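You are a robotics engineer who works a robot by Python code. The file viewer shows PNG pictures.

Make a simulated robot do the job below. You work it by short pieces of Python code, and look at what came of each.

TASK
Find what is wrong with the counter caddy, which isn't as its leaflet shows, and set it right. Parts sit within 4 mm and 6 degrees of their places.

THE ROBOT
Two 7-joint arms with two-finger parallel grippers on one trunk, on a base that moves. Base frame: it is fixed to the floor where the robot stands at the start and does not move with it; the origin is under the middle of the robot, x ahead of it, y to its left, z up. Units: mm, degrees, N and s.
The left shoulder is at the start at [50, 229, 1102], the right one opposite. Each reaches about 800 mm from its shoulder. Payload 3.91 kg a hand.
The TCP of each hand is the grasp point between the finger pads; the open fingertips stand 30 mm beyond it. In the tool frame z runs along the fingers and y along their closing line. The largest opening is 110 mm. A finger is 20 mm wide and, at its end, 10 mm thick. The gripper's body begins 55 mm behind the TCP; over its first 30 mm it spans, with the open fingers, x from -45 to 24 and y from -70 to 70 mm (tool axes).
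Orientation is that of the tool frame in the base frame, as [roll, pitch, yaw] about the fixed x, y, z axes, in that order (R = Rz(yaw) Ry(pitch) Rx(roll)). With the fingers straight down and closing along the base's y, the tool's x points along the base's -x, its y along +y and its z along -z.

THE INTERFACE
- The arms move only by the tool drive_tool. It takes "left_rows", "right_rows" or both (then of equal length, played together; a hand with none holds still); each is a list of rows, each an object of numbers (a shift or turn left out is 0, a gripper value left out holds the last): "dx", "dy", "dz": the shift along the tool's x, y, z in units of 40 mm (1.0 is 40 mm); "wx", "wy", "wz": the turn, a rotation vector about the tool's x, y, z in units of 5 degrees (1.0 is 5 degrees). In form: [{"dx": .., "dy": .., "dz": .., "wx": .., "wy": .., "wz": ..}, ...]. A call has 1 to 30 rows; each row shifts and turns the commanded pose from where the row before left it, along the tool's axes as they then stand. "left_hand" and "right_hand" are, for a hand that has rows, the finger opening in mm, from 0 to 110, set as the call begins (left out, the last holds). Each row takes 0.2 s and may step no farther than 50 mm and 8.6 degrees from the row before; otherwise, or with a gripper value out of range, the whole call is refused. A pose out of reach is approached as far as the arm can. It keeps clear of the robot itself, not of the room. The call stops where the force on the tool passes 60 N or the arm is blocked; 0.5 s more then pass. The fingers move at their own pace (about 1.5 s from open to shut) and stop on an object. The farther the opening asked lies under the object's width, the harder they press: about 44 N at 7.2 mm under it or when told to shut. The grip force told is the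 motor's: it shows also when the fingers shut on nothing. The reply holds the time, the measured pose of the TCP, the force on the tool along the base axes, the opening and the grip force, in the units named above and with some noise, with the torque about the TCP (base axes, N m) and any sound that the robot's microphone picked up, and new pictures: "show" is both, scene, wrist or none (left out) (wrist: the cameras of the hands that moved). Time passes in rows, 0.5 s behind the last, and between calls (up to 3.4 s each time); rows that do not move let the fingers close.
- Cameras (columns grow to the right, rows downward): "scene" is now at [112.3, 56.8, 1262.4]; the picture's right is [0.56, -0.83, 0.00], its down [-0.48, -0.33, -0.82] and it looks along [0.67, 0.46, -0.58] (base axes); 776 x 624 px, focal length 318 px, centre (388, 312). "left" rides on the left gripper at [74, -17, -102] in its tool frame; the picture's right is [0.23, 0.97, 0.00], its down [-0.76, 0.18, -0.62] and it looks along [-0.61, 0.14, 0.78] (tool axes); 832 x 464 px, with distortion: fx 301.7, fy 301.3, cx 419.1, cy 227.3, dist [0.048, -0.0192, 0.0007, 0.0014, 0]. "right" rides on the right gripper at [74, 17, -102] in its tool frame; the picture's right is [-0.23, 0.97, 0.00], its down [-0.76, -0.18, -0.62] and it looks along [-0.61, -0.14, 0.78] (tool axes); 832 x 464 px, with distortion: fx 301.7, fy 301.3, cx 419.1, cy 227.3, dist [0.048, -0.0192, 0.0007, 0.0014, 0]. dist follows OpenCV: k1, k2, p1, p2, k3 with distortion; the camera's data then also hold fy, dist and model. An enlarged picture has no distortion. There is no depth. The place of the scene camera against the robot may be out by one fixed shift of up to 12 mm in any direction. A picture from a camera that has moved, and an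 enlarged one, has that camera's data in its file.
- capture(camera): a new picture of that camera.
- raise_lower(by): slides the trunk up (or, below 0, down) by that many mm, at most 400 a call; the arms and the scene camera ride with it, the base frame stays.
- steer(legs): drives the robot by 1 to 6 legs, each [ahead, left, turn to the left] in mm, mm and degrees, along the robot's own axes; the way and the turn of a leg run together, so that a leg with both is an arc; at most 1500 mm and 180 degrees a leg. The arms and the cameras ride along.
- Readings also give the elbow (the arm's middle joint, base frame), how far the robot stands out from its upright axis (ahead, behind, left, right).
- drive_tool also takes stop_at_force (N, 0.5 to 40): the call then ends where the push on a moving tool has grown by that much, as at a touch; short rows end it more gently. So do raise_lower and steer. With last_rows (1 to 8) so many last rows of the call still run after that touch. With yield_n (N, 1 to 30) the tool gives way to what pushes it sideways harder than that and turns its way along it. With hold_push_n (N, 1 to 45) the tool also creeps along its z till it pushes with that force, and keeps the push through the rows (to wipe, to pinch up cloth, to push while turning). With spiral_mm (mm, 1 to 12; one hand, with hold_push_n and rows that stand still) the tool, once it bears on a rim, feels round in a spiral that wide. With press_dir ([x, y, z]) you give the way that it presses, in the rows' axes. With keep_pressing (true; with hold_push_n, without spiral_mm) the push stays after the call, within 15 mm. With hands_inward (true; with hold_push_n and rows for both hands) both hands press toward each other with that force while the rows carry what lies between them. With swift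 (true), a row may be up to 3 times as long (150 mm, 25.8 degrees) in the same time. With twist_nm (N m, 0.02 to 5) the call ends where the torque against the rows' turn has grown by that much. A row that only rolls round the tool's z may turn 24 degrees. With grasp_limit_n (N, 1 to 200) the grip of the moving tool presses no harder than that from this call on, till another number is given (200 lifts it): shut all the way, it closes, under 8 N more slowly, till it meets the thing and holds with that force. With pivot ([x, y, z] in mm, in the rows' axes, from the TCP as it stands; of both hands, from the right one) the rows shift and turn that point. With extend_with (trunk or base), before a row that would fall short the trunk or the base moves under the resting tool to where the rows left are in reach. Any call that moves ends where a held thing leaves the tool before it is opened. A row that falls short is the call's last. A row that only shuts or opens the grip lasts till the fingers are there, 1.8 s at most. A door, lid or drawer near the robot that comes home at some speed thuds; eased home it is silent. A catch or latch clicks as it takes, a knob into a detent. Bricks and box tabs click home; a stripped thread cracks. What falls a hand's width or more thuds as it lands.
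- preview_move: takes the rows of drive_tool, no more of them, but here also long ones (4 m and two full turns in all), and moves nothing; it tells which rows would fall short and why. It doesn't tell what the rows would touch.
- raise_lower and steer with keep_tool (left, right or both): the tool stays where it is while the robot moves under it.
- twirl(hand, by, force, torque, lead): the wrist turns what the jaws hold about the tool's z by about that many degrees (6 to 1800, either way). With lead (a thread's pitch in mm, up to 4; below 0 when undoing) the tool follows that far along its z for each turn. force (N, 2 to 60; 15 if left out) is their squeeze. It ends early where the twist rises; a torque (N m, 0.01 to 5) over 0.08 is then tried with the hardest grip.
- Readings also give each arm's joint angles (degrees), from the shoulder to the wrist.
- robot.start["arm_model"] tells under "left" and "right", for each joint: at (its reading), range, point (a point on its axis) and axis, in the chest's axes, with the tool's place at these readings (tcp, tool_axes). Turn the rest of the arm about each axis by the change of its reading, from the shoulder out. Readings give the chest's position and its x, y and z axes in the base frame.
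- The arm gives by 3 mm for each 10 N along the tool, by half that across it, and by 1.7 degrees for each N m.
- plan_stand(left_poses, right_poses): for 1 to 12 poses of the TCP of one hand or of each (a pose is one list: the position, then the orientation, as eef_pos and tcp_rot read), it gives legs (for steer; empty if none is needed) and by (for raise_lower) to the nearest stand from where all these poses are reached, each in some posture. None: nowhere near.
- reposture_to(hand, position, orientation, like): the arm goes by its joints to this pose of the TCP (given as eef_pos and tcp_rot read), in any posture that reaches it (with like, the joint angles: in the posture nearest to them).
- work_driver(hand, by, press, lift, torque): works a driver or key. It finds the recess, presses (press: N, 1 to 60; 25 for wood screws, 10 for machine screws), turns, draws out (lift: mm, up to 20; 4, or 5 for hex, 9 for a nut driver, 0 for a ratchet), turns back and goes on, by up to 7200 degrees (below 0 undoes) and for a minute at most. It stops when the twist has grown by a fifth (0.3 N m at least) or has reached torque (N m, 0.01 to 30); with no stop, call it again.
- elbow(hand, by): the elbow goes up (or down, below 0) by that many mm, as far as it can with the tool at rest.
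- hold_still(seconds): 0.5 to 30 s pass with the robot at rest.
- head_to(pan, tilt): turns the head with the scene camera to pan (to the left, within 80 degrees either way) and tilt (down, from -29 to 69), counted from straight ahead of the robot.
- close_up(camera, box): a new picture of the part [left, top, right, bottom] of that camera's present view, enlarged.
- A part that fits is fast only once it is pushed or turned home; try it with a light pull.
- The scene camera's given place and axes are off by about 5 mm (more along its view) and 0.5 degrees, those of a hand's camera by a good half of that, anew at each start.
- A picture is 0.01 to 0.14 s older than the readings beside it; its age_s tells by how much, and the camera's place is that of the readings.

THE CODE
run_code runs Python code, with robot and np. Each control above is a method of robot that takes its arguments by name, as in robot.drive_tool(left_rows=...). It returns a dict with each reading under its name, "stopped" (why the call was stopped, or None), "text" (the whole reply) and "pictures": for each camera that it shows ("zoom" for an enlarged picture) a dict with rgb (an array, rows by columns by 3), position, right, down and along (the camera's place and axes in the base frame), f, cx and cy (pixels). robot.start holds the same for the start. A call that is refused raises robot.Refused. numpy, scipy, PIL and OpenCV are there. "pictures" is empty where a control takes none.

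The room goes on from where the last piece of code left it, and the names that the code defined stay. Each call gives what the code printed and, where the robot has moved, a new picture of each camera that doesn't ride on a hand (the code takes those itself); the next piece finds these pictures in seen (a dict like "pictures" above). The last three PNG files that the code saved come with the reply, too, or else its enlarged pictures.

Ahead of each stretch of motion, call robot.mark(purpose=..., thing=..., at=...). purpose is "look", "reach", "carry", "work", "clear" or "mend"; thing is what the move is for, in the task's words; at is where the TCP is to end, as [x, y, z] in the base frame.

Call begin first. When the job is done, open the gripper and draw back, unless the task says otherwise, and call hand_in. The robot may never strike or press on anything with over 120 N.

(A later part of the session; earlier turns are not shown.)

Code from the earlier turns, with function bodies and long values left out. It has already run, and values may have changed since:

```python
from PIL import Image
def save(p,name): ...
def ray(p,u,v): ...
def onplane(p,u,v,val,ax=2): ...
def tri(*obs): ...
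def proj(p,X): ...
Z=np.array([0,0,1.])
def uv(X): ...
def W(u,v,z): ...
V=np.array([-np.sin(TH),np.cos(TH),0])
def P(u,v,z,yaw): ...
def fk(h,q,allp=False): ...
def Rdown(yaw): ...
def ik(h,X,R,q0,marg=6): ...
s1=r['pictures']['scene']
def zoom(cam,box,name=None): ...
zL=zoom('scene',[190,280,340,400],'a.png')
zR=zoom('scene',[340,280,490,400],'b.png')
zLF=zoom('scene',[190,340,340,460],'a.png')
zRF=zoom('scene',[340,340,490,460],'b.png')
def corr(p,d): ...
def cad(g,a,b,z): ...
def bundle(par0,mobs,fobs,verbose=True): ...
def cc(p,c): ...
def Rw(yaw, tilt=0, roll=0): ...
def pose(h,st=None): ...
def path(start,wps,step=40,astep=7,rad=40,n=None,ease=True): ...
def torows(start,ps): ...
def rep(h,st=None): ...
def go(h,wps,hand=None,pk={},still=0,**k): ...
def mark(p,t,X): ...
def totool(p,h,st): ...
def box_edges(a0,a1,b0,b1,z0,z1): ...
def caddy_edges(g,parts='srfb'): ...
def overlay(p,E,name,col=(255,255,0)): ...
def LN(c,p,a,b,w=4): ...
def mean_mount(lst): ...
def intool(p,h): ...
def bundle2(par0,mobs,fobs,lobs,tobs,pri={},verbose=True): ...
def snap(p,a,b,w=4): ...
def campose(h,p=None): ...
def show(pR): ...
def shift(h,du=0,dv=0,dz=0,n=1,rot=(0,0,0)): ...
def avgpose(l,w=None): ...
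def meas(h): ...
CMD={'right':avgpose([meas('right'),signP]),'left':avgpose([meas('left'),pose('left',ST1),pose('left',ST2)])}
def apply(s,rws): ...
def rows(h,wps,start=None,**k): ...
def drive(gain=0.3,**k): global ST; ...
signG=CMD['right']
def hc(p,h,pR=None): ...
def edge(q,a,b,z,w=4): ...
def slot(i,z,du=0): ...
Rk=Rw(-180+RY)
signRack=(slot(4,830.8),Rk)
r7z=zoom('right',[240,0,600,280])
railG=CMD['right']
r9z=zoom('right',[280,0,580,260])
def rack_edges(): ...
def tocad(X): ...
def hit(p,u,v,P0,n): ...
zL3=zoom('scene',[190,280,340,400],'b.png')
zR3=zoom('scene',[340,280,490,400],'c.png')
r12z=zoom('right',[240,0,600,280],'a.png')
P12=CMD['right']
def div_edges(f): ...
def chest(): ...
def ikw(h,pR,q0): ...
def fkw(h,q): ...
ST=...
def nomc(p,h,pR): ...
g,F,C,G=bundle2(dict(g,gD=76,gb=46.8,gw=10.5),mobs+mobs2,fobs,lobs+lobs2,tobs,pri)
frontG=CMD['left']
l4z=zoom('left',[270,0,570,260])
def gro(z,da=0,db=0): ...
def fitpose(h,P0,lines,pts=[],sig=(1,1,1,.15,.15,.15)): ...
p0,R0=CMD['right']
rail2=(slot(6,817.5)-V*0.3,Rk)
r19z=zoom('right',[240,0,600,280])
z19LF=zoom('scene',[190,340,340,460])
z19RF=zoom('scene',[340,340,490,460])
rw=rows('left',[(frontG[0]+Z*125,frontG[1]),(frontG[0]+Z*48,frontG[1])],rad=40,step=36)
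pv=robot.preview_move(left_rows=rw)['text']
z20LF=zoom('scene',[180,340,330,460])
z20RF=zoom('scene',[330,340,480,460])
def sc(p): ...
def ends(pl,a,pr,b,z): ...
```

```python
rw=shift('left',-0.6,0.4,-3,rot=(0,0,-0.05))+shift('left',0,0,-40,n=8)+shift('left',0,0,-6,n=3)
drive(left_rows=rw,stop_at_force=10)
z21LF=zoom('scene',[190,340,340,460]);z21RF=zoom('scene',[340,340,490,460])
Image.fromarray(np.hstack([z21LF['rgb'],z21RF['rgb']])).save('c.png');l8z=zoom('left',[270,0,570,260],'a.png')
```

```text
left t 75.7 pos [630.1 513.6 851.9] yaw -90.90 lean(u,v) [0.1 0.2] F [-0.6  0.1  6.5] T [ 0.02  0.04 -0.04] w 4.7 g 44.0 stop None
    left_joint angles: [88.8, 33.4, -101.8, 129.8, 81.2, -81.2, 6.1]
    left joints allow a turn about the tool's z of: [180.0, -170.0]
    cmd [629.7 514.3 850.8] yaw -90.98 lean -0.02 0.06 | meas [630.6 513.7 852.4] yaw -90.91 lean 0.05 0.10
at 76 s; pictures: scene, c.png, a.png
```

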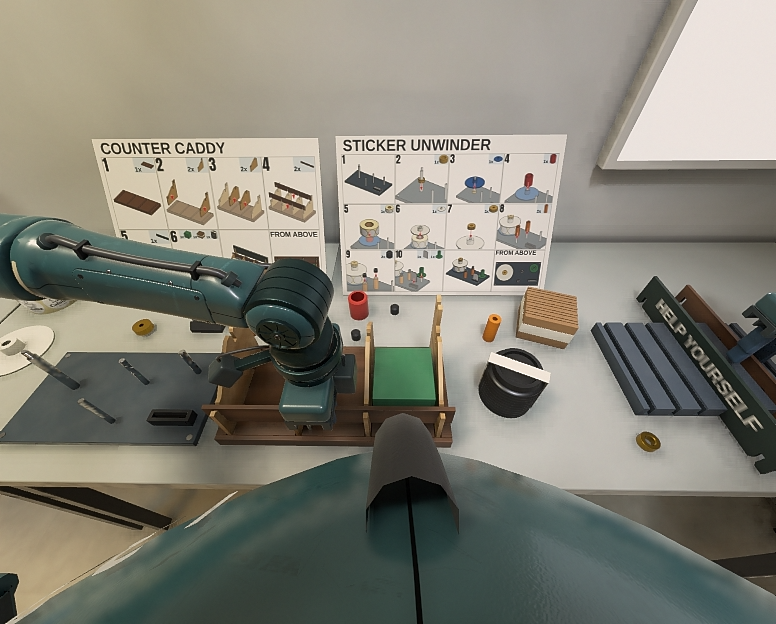

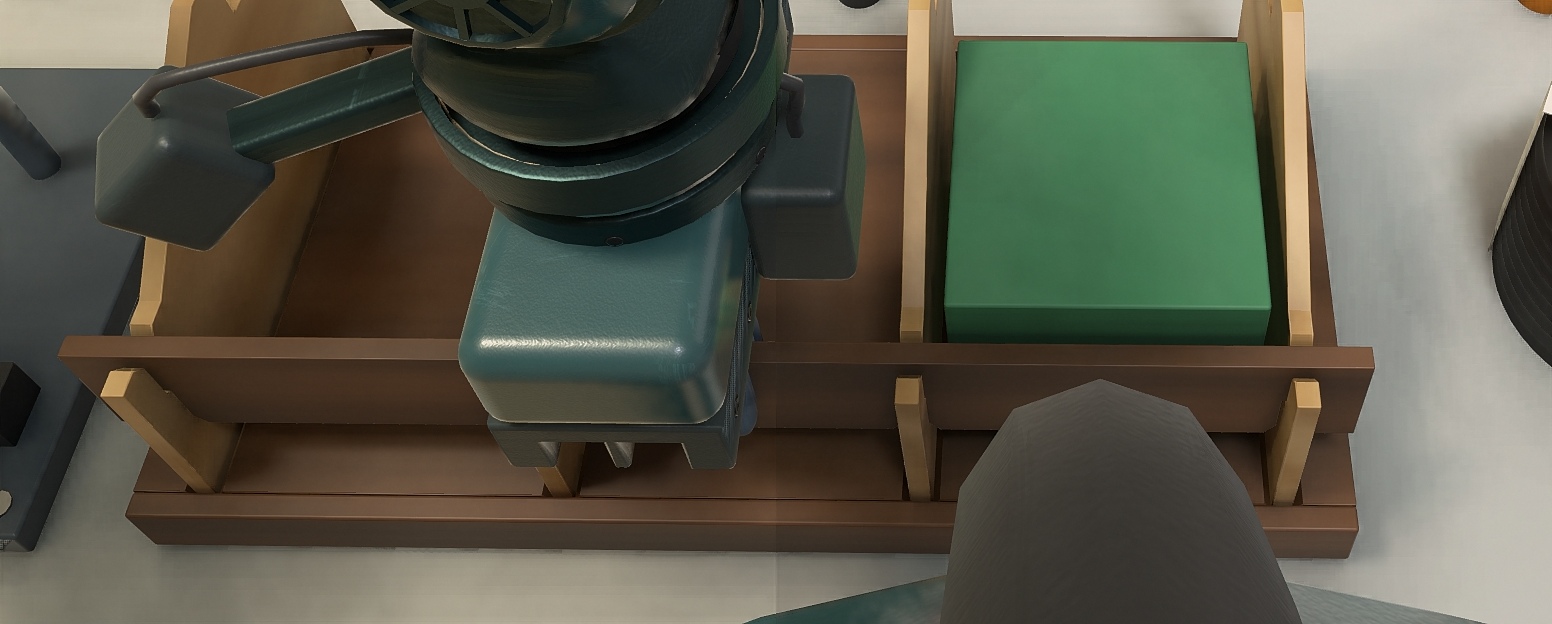

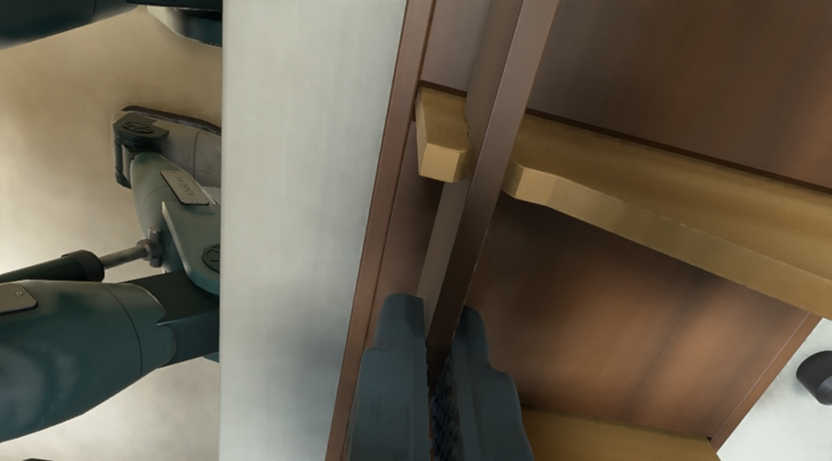

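```python
parkL=(W(730,850,1010),Rw(-40))
mark('clear','front rail',parkL[0])
drive(left_rows=shift('left',0,0,1.5)+[{}],left_hand=30,gain=0.5)
p0,R0=CMD['left']
rw=rows('left',[(p0+Z*125,R0),parkL],rad=45,step=40)
pv=robot.preview_move(left_rows=rw)['text'];print(len(rw),pv);assert pv.startswith('every')
drive(left_rows=rw,left_hand=108,gain=0.5)
z22=zoom('scene',[190,250,470,460],'b.png')
r20z=zoom('right',[240,0,600,280],'a.png');save(r12z,'c.png')
print(show(meas('right')),show(CMD['right']),show(P12))
```

```text
left t 76.3 pos [630.  514.6 851.8] yaw -90.90 lean(u,v) [0.1 0.2] F [ 0.2 -0.5  0.5] T [-0.01  0.    0.  ] w 29.7 g 0.2 stop None
    left_joint angles: [88.7, 33.3, -101.9, 129.8, 81.0, -81.1, 6.1]
    left joints allow a turn about the tool's z of: [180.0, -170.0]
    cmd [630.  514.1 852.8] yaw -90.96 lean 0.00 0.07 | meas [630.3 514.2 851.7] yaw -90.85 lean 0.09 0.08
14 every row is in reach
left t 79.7 pos [ 731.   850.5 1008.1] yaw -39.90 lean(u,v) [-0.21 -0.09] F [ 0.4 -0.4  0.2] T [-0.01  0.    0.  ] w 107.7 g 0.0 stop None
    left_joint angles: [105.0, 77.6, -89.2, 101.7, 96.7, -104.5, -15.1]
    left joints allow a turn about the tool's z of: [150.0, -180.0]
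    cmd [ 730.  850. 1010.] yaw -40.00 lean 0.00 0.00 | meas [ 730.9  850.1 1008.6] yaw -39.86 lean -0.21 -0.16
[ 739.6 -157.9  820. ] yaw 178.77 lean 0.15 -0.14 [ 738.4 -156.8  818.2] yaw 178.76 lean 0.03 -0.04 [ 737.9 -156.3  815.7] yaw 178.77 lean -0.12 0.02
at 80 s; pictures: scene, b.png, a.png, c.png
```

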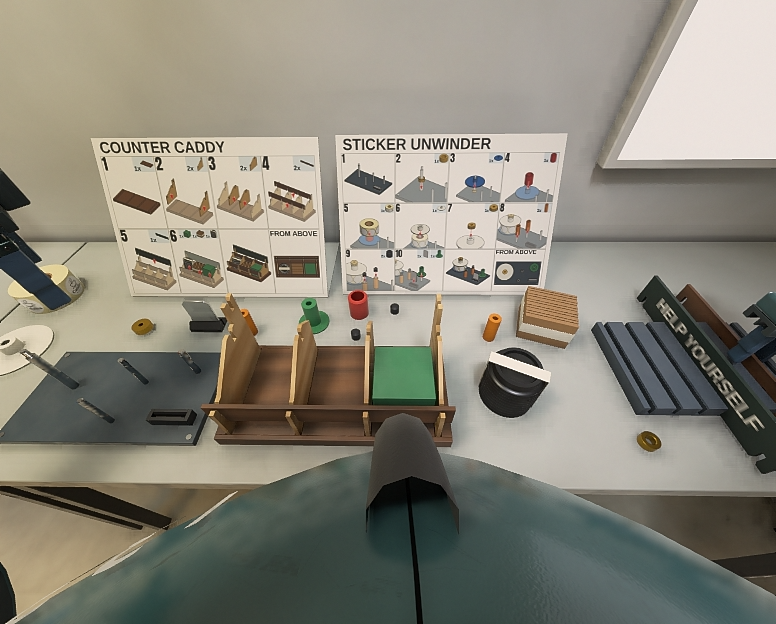

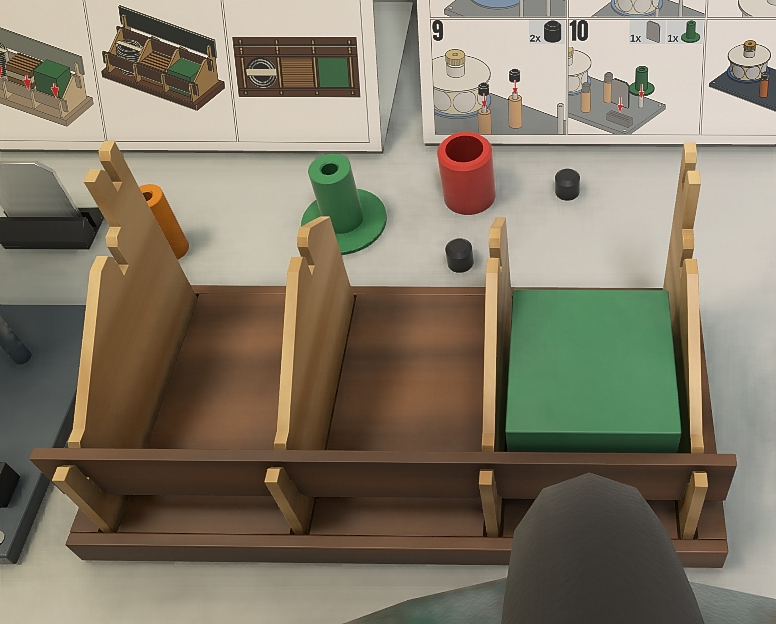

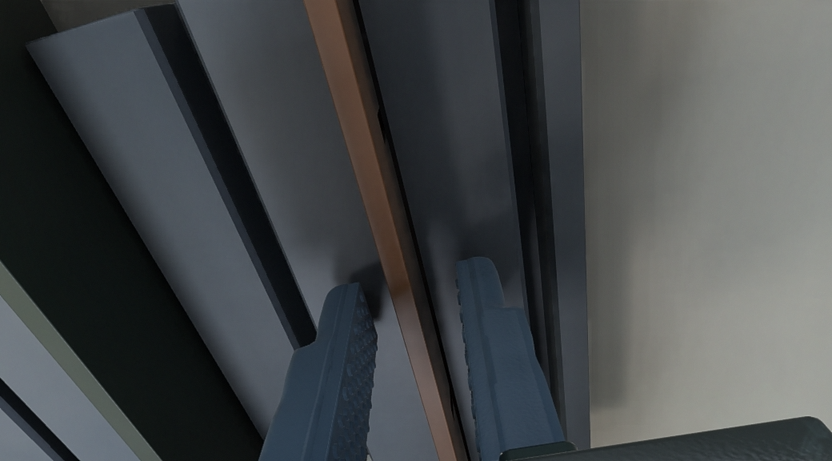

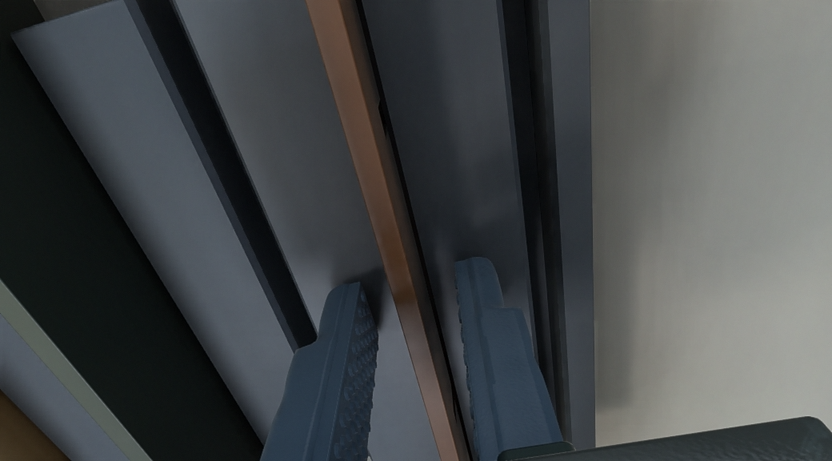

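```python
CMD['right']=(W(739.4,-156.9,819.9),avgpose([CMD['right'],meas('right')])[1])
mark('reach','rear rail',slot(6,816.6))
drive(right_rows=shift('right',-1.5,0.5,-3.3)+[{}]*2,right_hand=0)
rail2G=CMD['right'];r21z=zoom('right',[240,0,600,280]);assert 3<ST['right_width']<7
seat=(railG[0]+Z*5.5,railG[1])
mark('carry','rear rail, back into its slots',seat[0])
rw=rows('right',[(rail2G[0]+Z*165,rail2G[1]),(seat[0]+Z*112,seat[1]),(seat[0]+Z*50,seat[1])],rad=40,step=38)
pv=robot.preview_move(right_rows=rw)['text'];print(len(rw),pv);assert pv.startswith('every')
drive(right_rows=rw)
z23L=zoom('scene',[180,260,330,380]);z23R=zoom('scene',[330,260,480,380])
Image.fromarray(np.hstack([z23L['rgb'],z23R['rgb']])).save('c.png');r22z=zoom('right',[280,0,580,260],'a.png');save(r9z,'b.png')
```

```text
right t 80.8 pos [ 737.  -154.9  816.7] yaw 178.80 lean(u,v) [ 0.2 -0.1] F [0.8 0.4 0.4] T [ 0.01  0.01 -0.01] w 4.8 g 43.8 stop None
    right_mean force: [-0.15, -0.13, -0.13]
    right_joint angles: [101.8, 78.9, -122.8, 74.4, -81.8, 70.2, -5.1]
    right joints allow a turn about the tool's z of: [170.0, -160.0]
    cmd [ 737.9 -156.4  816.6] yaw 178.77 lean 0.09 -0.09 | meas [ 737.  -155.9  816.4] yaw 178.81 lean 0.13 -0.12
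26 every row is in reach
right t 86.5 pos [723.2 514.5 947.5] yaw -91.20 lean(u,v) [-0.1 -0.1] F [-1.1 -0.6 -0.1] T [ 0.02 -0.   -0.03] w 4.8 g 44.0 stop None
    right_joint angles: [104.8, -0.5, -99.5, 86.8, -74.4, 81.7, -3.7]
    right joints allow a turn about the tool's z of: [200.0, -170.0]
    cmd [725.5 512.7 948.4] yaw -91.15 lean 0.01 -0.13 | meas [723.9 514.5 947.7] yaw -91.21 lean -0.07 -0.10
at 86 s; pictures: scene, c.png, a.png, b.png
```

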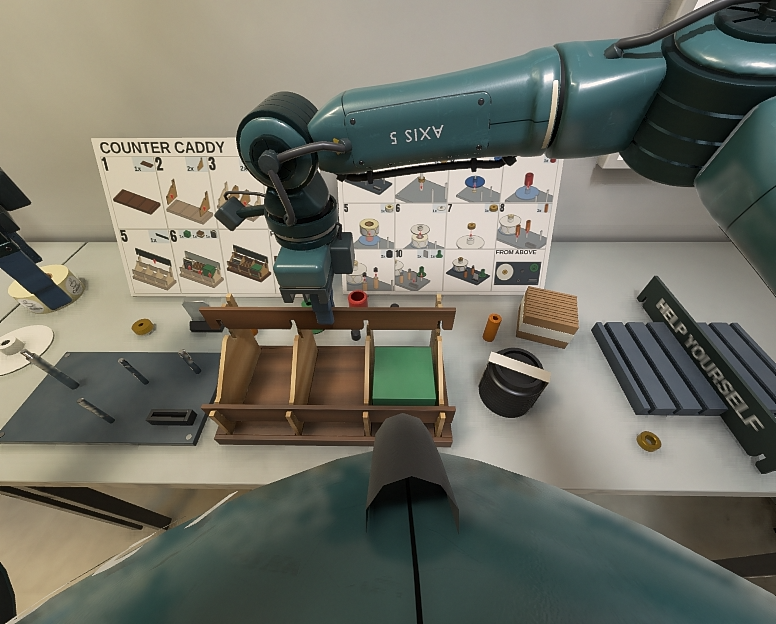

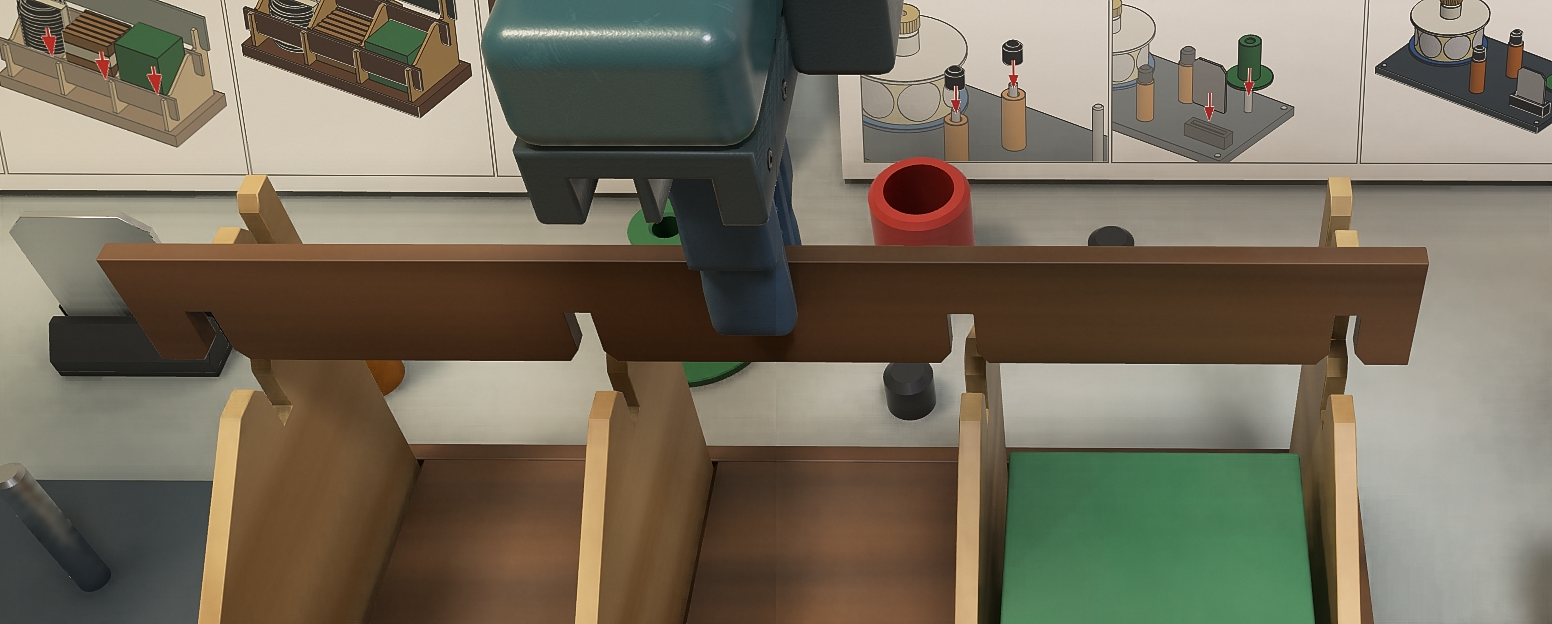

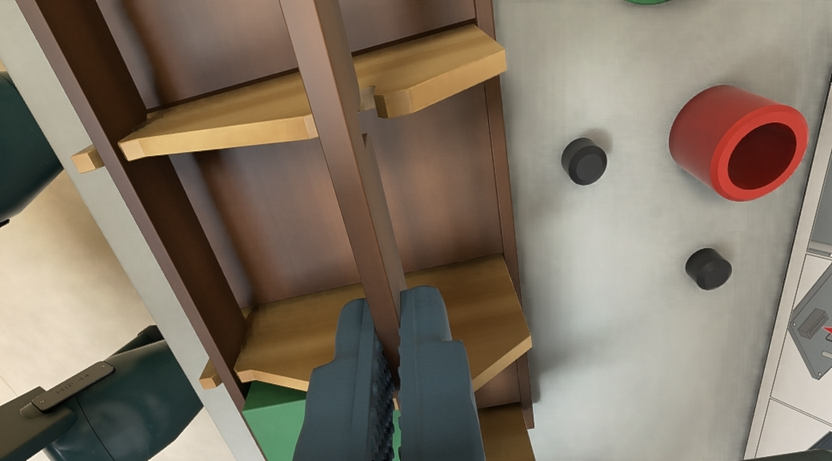

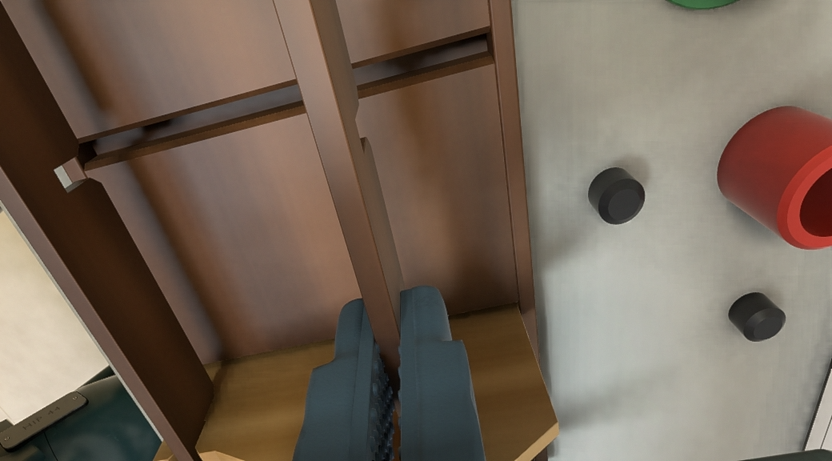

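```python
ends(zL,(135,278),zR,(577,285),885.4)
for z in (934,935,936): ends(z23L,(97,260),z23R,(652,264),z)
print('ref posts');ends(zL3,(183,289),zR3,(524,295),885.4);ends(z23L,(231,391),z23R,(576,395),885.4)
P22=CMD['right']
ln=[("(gD,0,bt),(0,1,0)",LN('r',r22z,(484,88),(502,250))),("(bD,0,bt),(0,1,0)",LN('r',r22z,(500,80),(520,285))),("(fa-t/2,0,ft),(0,1,0)",LN('r',r22z,(20,8),(240,400),6)),("(fa+t/2,0,ft),(0,1,0)",LN('r',r22z,(37,8),(243,392),6))]
Pf=fitpose('right',P22,ln);print(show(Pf),tocad(Pf[0]),g['ra'])
overlay(hc(r22z,'right',Pf),div_edges(lambda a,b,z:cad(g,a,b+48.7,770.4+z))+caddy_edges(g,'f'),'a.png')
```

```text
885.4 [ 30.7 167.9 885.4] [  30.4 -167.7  885.4] mid [ 30.5   0.1 885.4] len 335.6 yaw -0.05
934 [ 31.7 171.2 934. ] [  32.  -167.1  934. ] mid [ 31.9   2.1 934. ] len 338.3 yaw 0.05
935 [ 30.8 170.4 935. ] [  31.1 -166.8  935. ] mid [ 30.9   1.8 935. ] len 337.2 yaw 0.05
936 [ 29.9 169.5 936. ] [  30.2 -166.5  936. ] mid [ 30.    1.5 936. ] len 336.1 yaw 0.05
ref posts
885.4 [ 26.9 153.1 885.4] [  26.8 -152.9  885.4] mid [ 26.9   0.1 885.4] len 306.1 yaw -0.02
885.4 [ 27.4 154.4 885.4] [  28.  -153.1  885.4] mid [ 27.7   0.6 885.4] len 307.5 yaw 0.11
dx [-1.09, 0.01, -0.64, -0.05, 0.06, -0.07] res [ 0.5 -0.1  0.4 -0.  -0.8  0.5 -0.2  0.1]
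[724.  513.3 947.5] yaw -91.24 lean -0.07 -0.17 [ 31.8   1.6 947.5] 33.10222180922213
at 86 s; pictures: a.png
```

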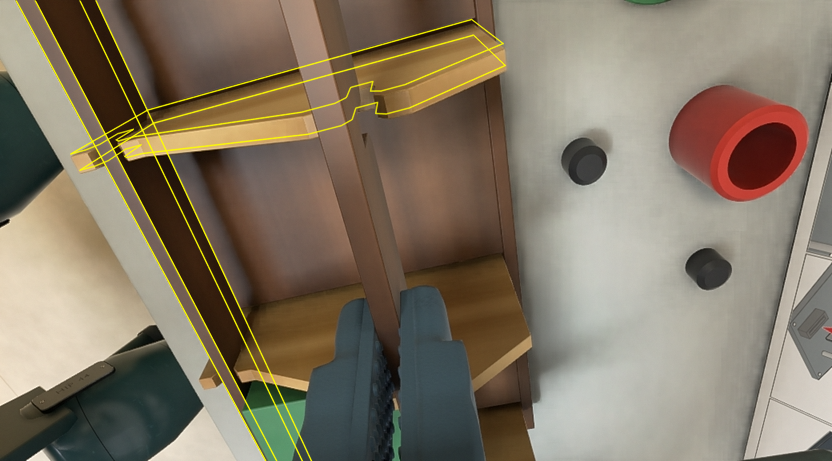

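```python
rw=shift('right',1.1,-1.1,-4,rot=(0,0,0.1))+shift('right',0,0,-42,n=9)+shift('right',0,0,-6,n=3)
drive(right_rows=rw,stop_at_force=10,gain=0)
z24L=zoom('scene',[190,280,340,400]);z24R=zoom('scene',[340,280,490,400])
Image.fromarray(np.hstack([z24L['rgb'],z24R['rgb']])).save('c.png');r23z=zoom('right',[280,0,580,260],'a.png')
```

```text
right t 89.3 pos [725.4 512.5 897. ] yaw -91.00 lean(u,v) [0.  0.1] F [0.6 0.9 7. ] T [ 0.07 -0.02  0.07] w 4.8 g 44.3 stop None
    right_joint angles: [100.7, -0.9, -104.3, 87.4, -78.3, 76.3, -3.1]
    right joints allow a turn about the tool's z of: [180.0, -170.0]
    cmd [726.2 512.1 896.2] yaw -91.07 lean -0.02 -0.12 | meas [725.3 512.3 897.2] yaw -91.15 lean -0.04 0.07
at 89 s; pictures: scene, c.png, a.png
```

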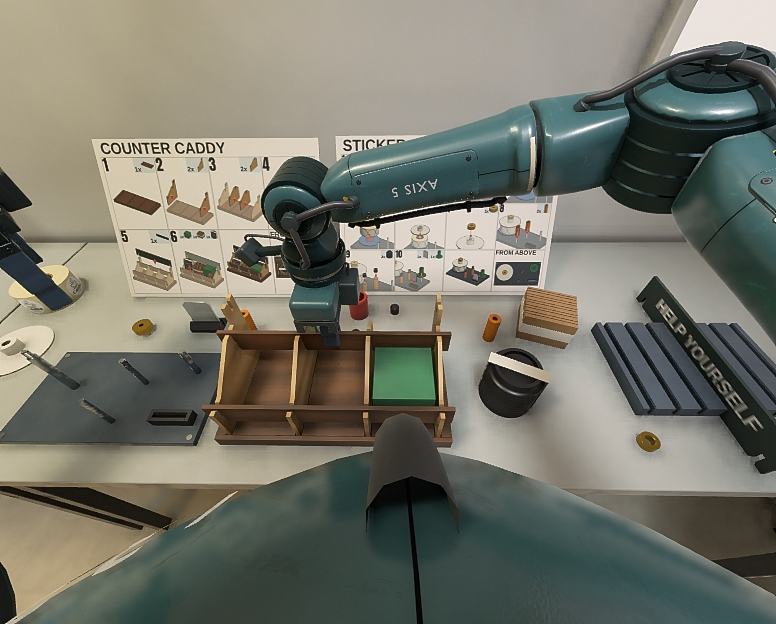

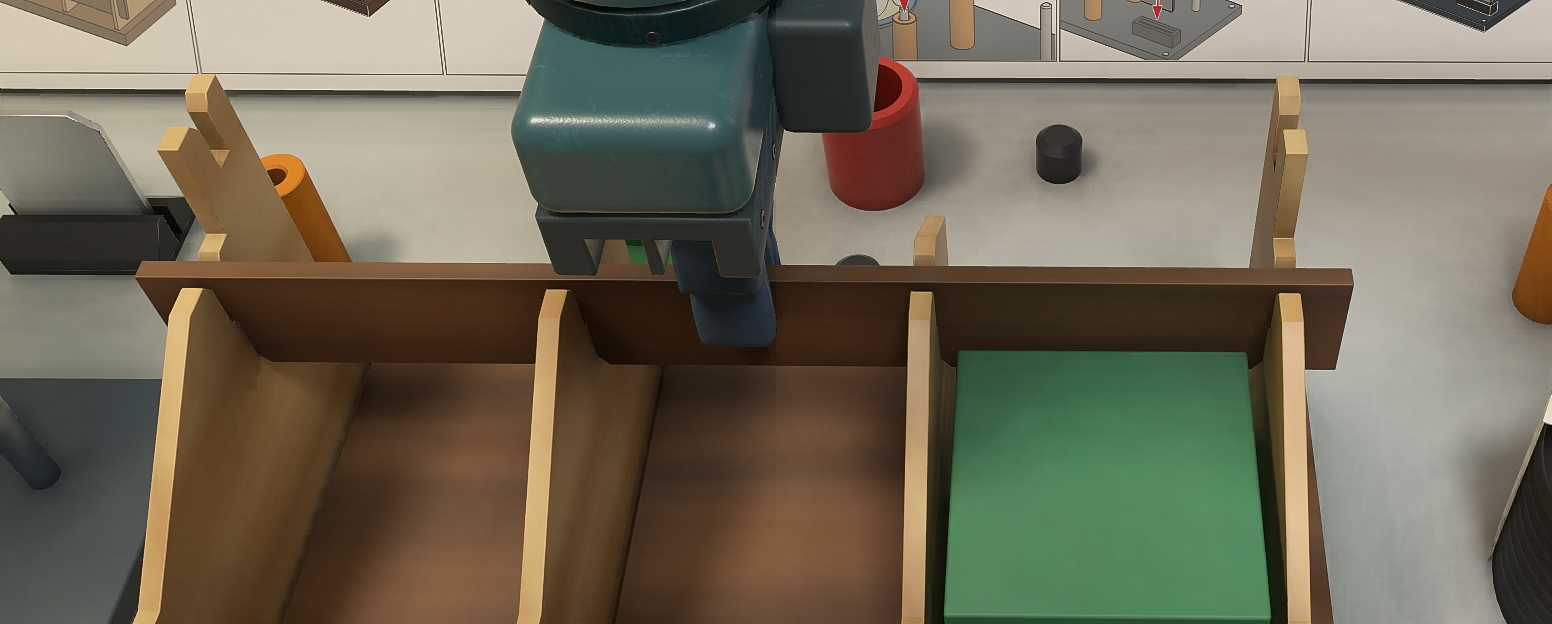

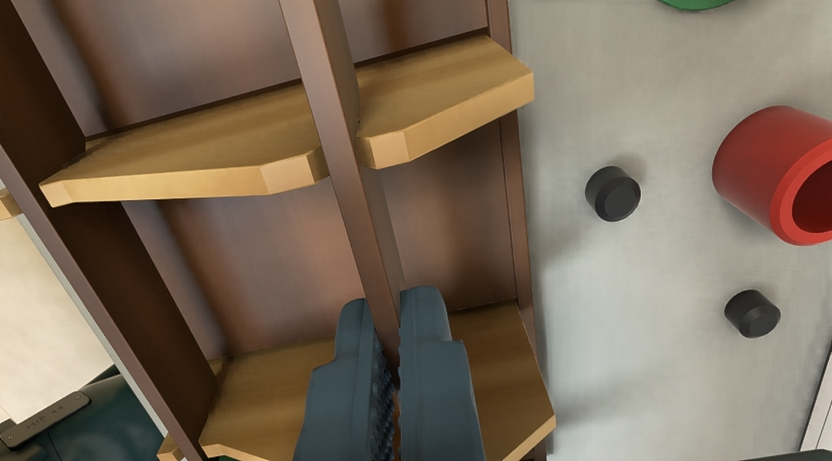

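```python
mark('clear','rear rail',CMD['right'][0]+Z*80)
drive(right_rows=shift('right',0,0,1.5)+[{}],right_hand=26,gain=0.5)
p0,R0=CMD['right']
mark('reach','sign',signRack[0])
rw=rows('right',[(p0+Z*90,R0),(slot(4,945),Rk),(slot(4,831),Rk)],rad=40,step=40);print(len(rw))
drive(right_rows=rw,gain=0.4)
r24z=zoom('right',[240,0,600,280],'a.png');save(r7z,'b.png');z25=zoom('scene',[190,250,470,460],'c.png')
```

```text
right t 90.1 pos [725.2 513.2 895.5] yaw -91.10 lean(u,v) [-0.01 -0.4 ] F [-0.1 -0.3 -0.2] T [0.01 0.01 0.01] w 25.8 g 0.1 stop None
    right_joint angles: [100.7, -1.3, -104.5, 87.1, -78.3, 76.6, -3.0]
    right joints allow a turn about the tool's z of: [180.0, -170.0]
    cmd [726.2 512.1 897.7] yaw -91.07 lean -0.02 -0.12 | meas [725.6 513.  895.6] yaw -91.13 lean -0.01 -0.39
22
right t 95.0 pos [737.6 -80.2 830.2] yaw 179.00 lean(u,v) [0.  0.1] F [-0.2  0.   0.1] T [ 0.02 -0.01  0.01] w 25.8 g 0.0 stop None
    right_joint angles: [104.0, 80.1, -121.0, 89.8, -87.3, 72.8, 9.8]
    right joints allow a turn about the tool's z of: [160.0, -180.0]
    cmd [738.  -79.9 831. ] yaw 178.75 lean -0.00 -0.00 | meas [738.  -81.3 830.5] yaw 178.99 lean 0.02 0.11
at 95 s; pictures: scene, a.png, b.png, c.png
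```

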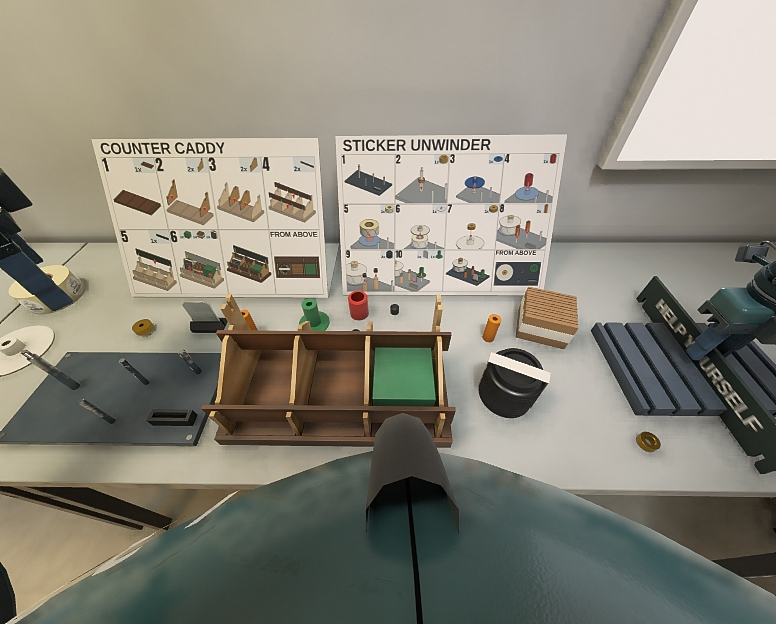

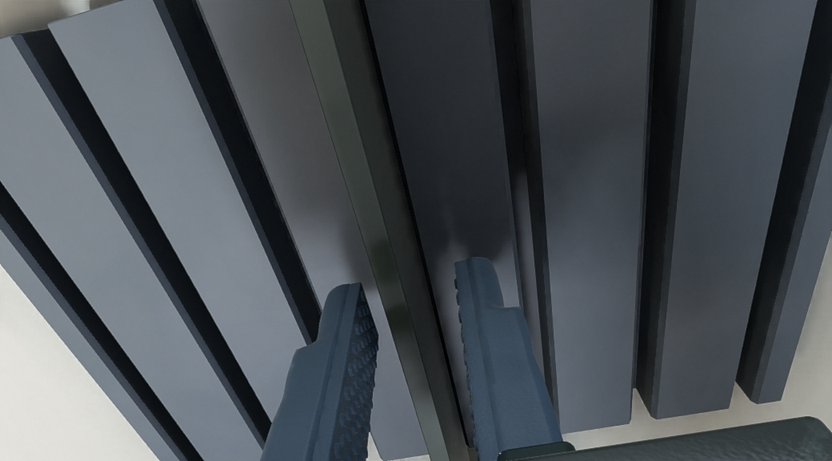

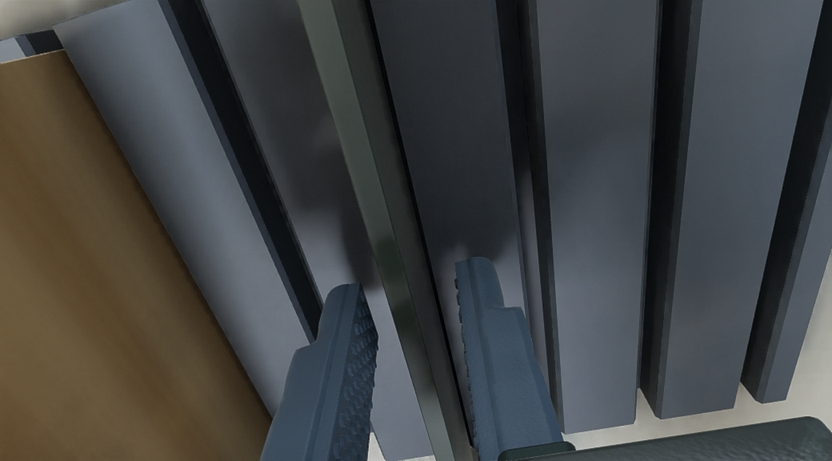

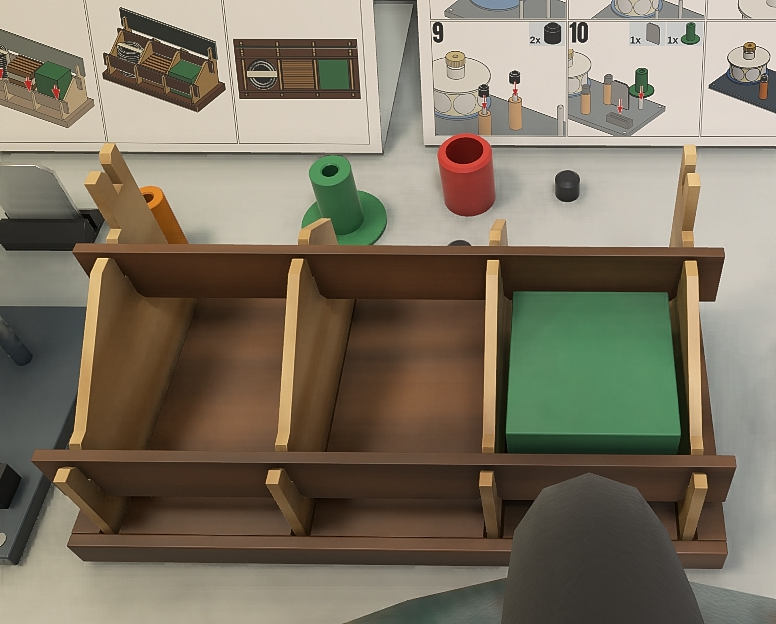

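```python
nb=cad(g,0,1,0)-cad(g,0,0,0)
tops=[tocad(hit(sc(zL3),*px,cad(g,0,153.1,0),nb)) for px in [(160,150),(170,127),(187,92),(197,74),(183,289)]];print(tops)
ptop=max(t[2] for t in tops[:4]);assert ptop<930
drive(right_rows=shift('right',0,0.9,0,rot=(0,0,-0.1))+[{}]*2,right_hand=0)
sign2G=CMD['right'];assert 3<ST['right_width']<7
mark('carry','sign, back onto its posts',signG[0])
rw=rows('right',[(sign2G[0]+Z*195,sign2G[1]),(signG[0]+Z*95,signG[1]),(signG[0]+Z*(ptop-881+9),signG[1])],rad=40,step=38)
pv=robot.preview_move(right_rows=rw)['text'];print(len(rw),pv);assert pv.startswith('every')
drive(right_rows=rw)
z26L=zoom('scene',[180,240,330,360]);z26R=zoom('scene',[330,240,480,360])
Image.fromarray(np.hstack([z26L['rgb'],z26R['rgb']])).save('c.png');r25z=zoom('right',[280,0,580,260],'a.png');P25=CMD['right']
overlay(hc(r25z,'right'),caddy_edges(g,'rfb'),'b.png')
```

```text
[array([ 47.2, 153.1, 919.8]), array([ 55.1, 153.1, 920.3]), array([ 68.2, 153.1, 920.5]), array([ 75.7, 153.1, 920.2]), array([ 26.9, 153.1, 885.5])]
right t 95.6 pos [737.8 -79.  830.9] yaw 178.60 lean(u,v) [ 0.1 -0. ] F [ 0.   0.4 -0.6] T [-0.02 -0.07  0.02] w 5.1 g 44.0 stop None
    right_mean force: [-0.26, 0.3, 0.43]
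    right_joint angles: [103.9, 80.1, -120.9, 90.0, -87.4, 72.8, 10.4]
    right joints allow a turn about the tool's z of: [160.0, -180.0]
    cmd [738.  -79.5 830.8] yaw 178.74 lean 0.01 0.04 | meas [738.2 -80.6 830.8] yaw 178.53 lean 0.11 0.02
24 every row is in reach
right t 100.8 pos [752.6 512.5 995.4] yaw -91.30 lean(u,v) [ 0.29 -0.31] F [-0.2 -0.6 -0.3] T [0.02 0.03 0.01] w 5.1 g 43.9 stop None
    right_joint angles: [108.4, -0.8, -97.1, 79.3, -70.8, 86.7, -10.1]
    right joints allow a turn about the tool's z of: [210.0, -160.0]
    cmd [753.3 511.4 996.3] yaw -91.12 lean 0.15 0.04 | meas [753.6 511.9 994.6] yaw -91.33 lean 0.32 -0.25
at 101 s; pictures: scene, c.png, a.png, b.png
```

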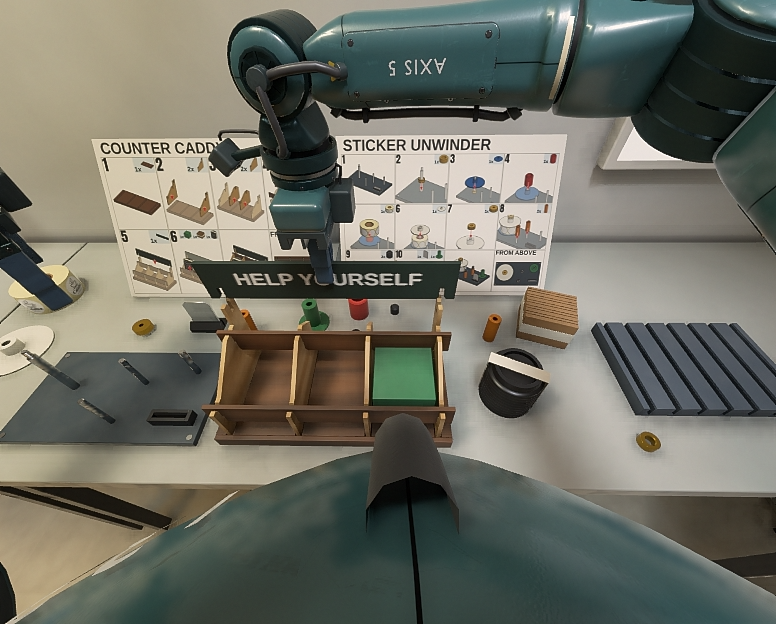

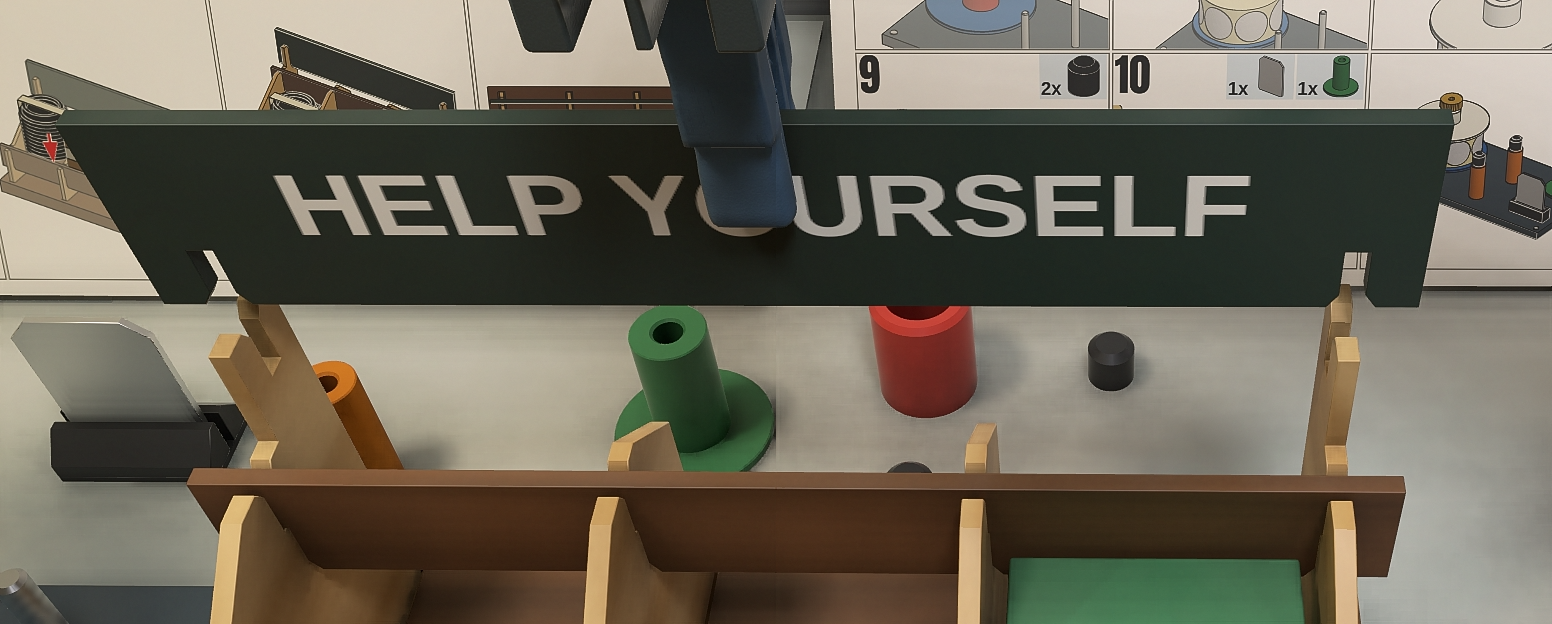

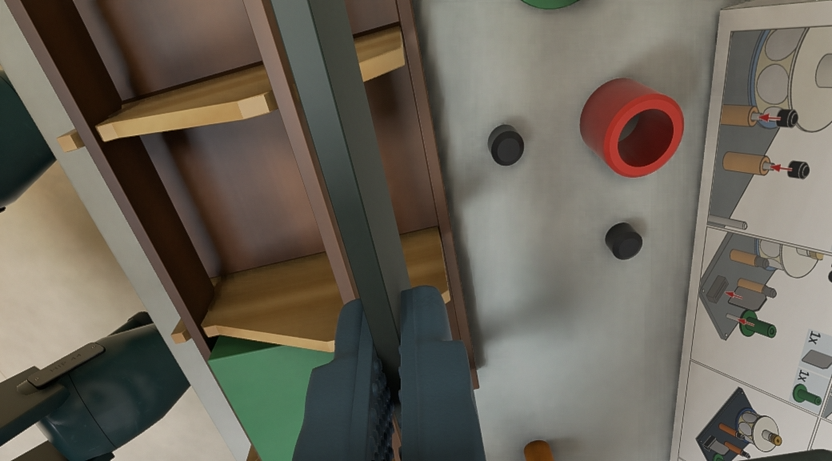

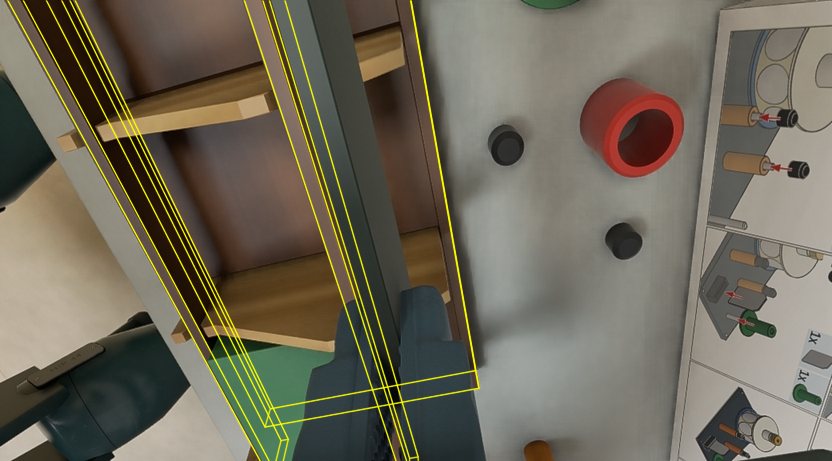

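```python
ends(zL,(86,60),zR,(594,63),942.3)
for z in (989,990,991): ends(z26L,(57,124),z26R,(678,125),z)
for z in (928,929): ends(z26L,(163,303),z26R,(643,307),z)
print('ref');ends(zL,(135,278),zR,(577,285),885.4);ends(z26L,(187,484),z26R,(629,493),885.4)
print('posts');ends(zL3,(160,150),zR3,(532,155),920);ends(z26L,(209,357),z26R,(584,361),920)
ln=[("(gD,0,bt),(0,1,0)",LN('r',r25z,(409,75),(437,222))),("(bD,0,bt),(0,1,0)",LN('r',r25z,(411,8),(477,380))),("(fa-t/2,0,ft),(0,1,0)",LN('r',r25z,(12,8),(250,440),6)),("(ra-t/2,0,rt),(0,1,0)",LN('r',r25z,(245,8),(340,298))),("(ra+t/2,0,rt),(0,1,0)",LN('r',r25z,(263,8),(353,292)))]
Pf=fitpose('right',P25,ln,[("bD,-bL,bt",r25z,479,388)]);print(show(Pf),tocad(Pf[0]),tocad(Pf[0]+Pf[1][:,2]*66),g['sa'])
```

```text
942.3 [ 58.4 167.8 942.3] [  58.5 -167.6  942.3] mid [ 58.5   0.1 942.3] len 335.4 yaw 0.02
989 [ 59.9 167.6 989. ] [  60.  -168.7  989. ] mid [ 59.9  -0.6 989. ] len 336.3 yaw 0.02
990 [ 58.6 166.6 990. ] [  58.8 -168.4  990. ] mid [ 58.7  -0.9 990. ] len 335.0 yaw 0.02
991 [ 57.4 165.6 991. ] [  57.5 -168.1  991. ] mid [ 57.5  -1.3 991. ] len 333.7 yaw 0.02
928 [ 59.3 167.5 928. ] [  59.2 -169.   928. ] mid [ 59.2  -0.8 928. ] len 336.6 yaw -0.02
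929 [ 58.3 166.7 929. ] [  58.2 -168.8  929. ] mid [ 58.2  -1.  929. ] len 335.5 yaw -0.02
ref
885.4 [ 30.7 167.9 885.4] [  30.4 -167.7  885.4] mid [ 30.5   0.1 885.4] len 335.6 yaw -0.05
885.4 [ 31.  168.  885.4] [  30.  -167.7  885.4] mid [ 30.5   0.1 885.4] len 335.7 yaw -0.17
posts
920 [ 47.  152.9 920. ] [  46.6 -153.1  920. ] mid [ 46.8  -0.1 920. ] len 306.0 yaw -0.06
920 [ 47.  153.7 920. ] [  47.  -153.2  920. ] mid [ 47.    0.3 920. ] len 306.9 yaw 0.01
dx [0.12, 0.0, -0.59, -0.03, -0.0, -0.13] res [ 0.6  0.6 -1.   0.3 -1.1  0.3  0.3 -0.  -0.  -0.4 -0.1  0. ]
[753.5 511.6 995.2] yaw -91.31 lean 0.20 -0.08 [ 61.4   0.4 995.2] [ 61.6   0.4 929.2] 61.36669198947856
at 101 s; pictures: none, as the robot has not moved
```

```python
rw=shift('right',-0.2,1.0,-4,rot=(0,0,0.05))+shift('right',0,0,-40,n=8)+shift('right',0,0,-6,n=3)
drive(right_rows=rw,stop_at_force=10,gain=0)
z27L=zoom('scene',[190,280,340,400]);z27R=zoom('scene',[340,280,490,400])
Image.fromarray(np.hstack([z27L['rgb'],z27R['rgb']])).save('c.png')
zLid=zoom('scene',[465,338,570,422],'a.png');zSl=zoom('scene',[500,280,595,356],'b.png')
```

```text
right t 103.6 pos [753.  512.8 946.9] yaw -90.90 lean(u,v) [0.3 0.1] F [-0.8 -0.6  3.4] T [ 0.13 -0.01  0.03] w 5.1 g 44.2 stop None
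    right_joint angles: [104.9, -1.2, -101.3, 81.0, -73.5, 81.2, -9.6]
    right joints allow a turn about the tool's z of: [200.0, -160.0]
    cmd [753.1 512.8 945.8] yaw -91.13 lean 0.20 -0.05 | meas [752.8 511.9 946.7] yaw -90.88 lean 0.29 0.05
at 104 s; pictures: scene, c.png, a.png, b.png
```

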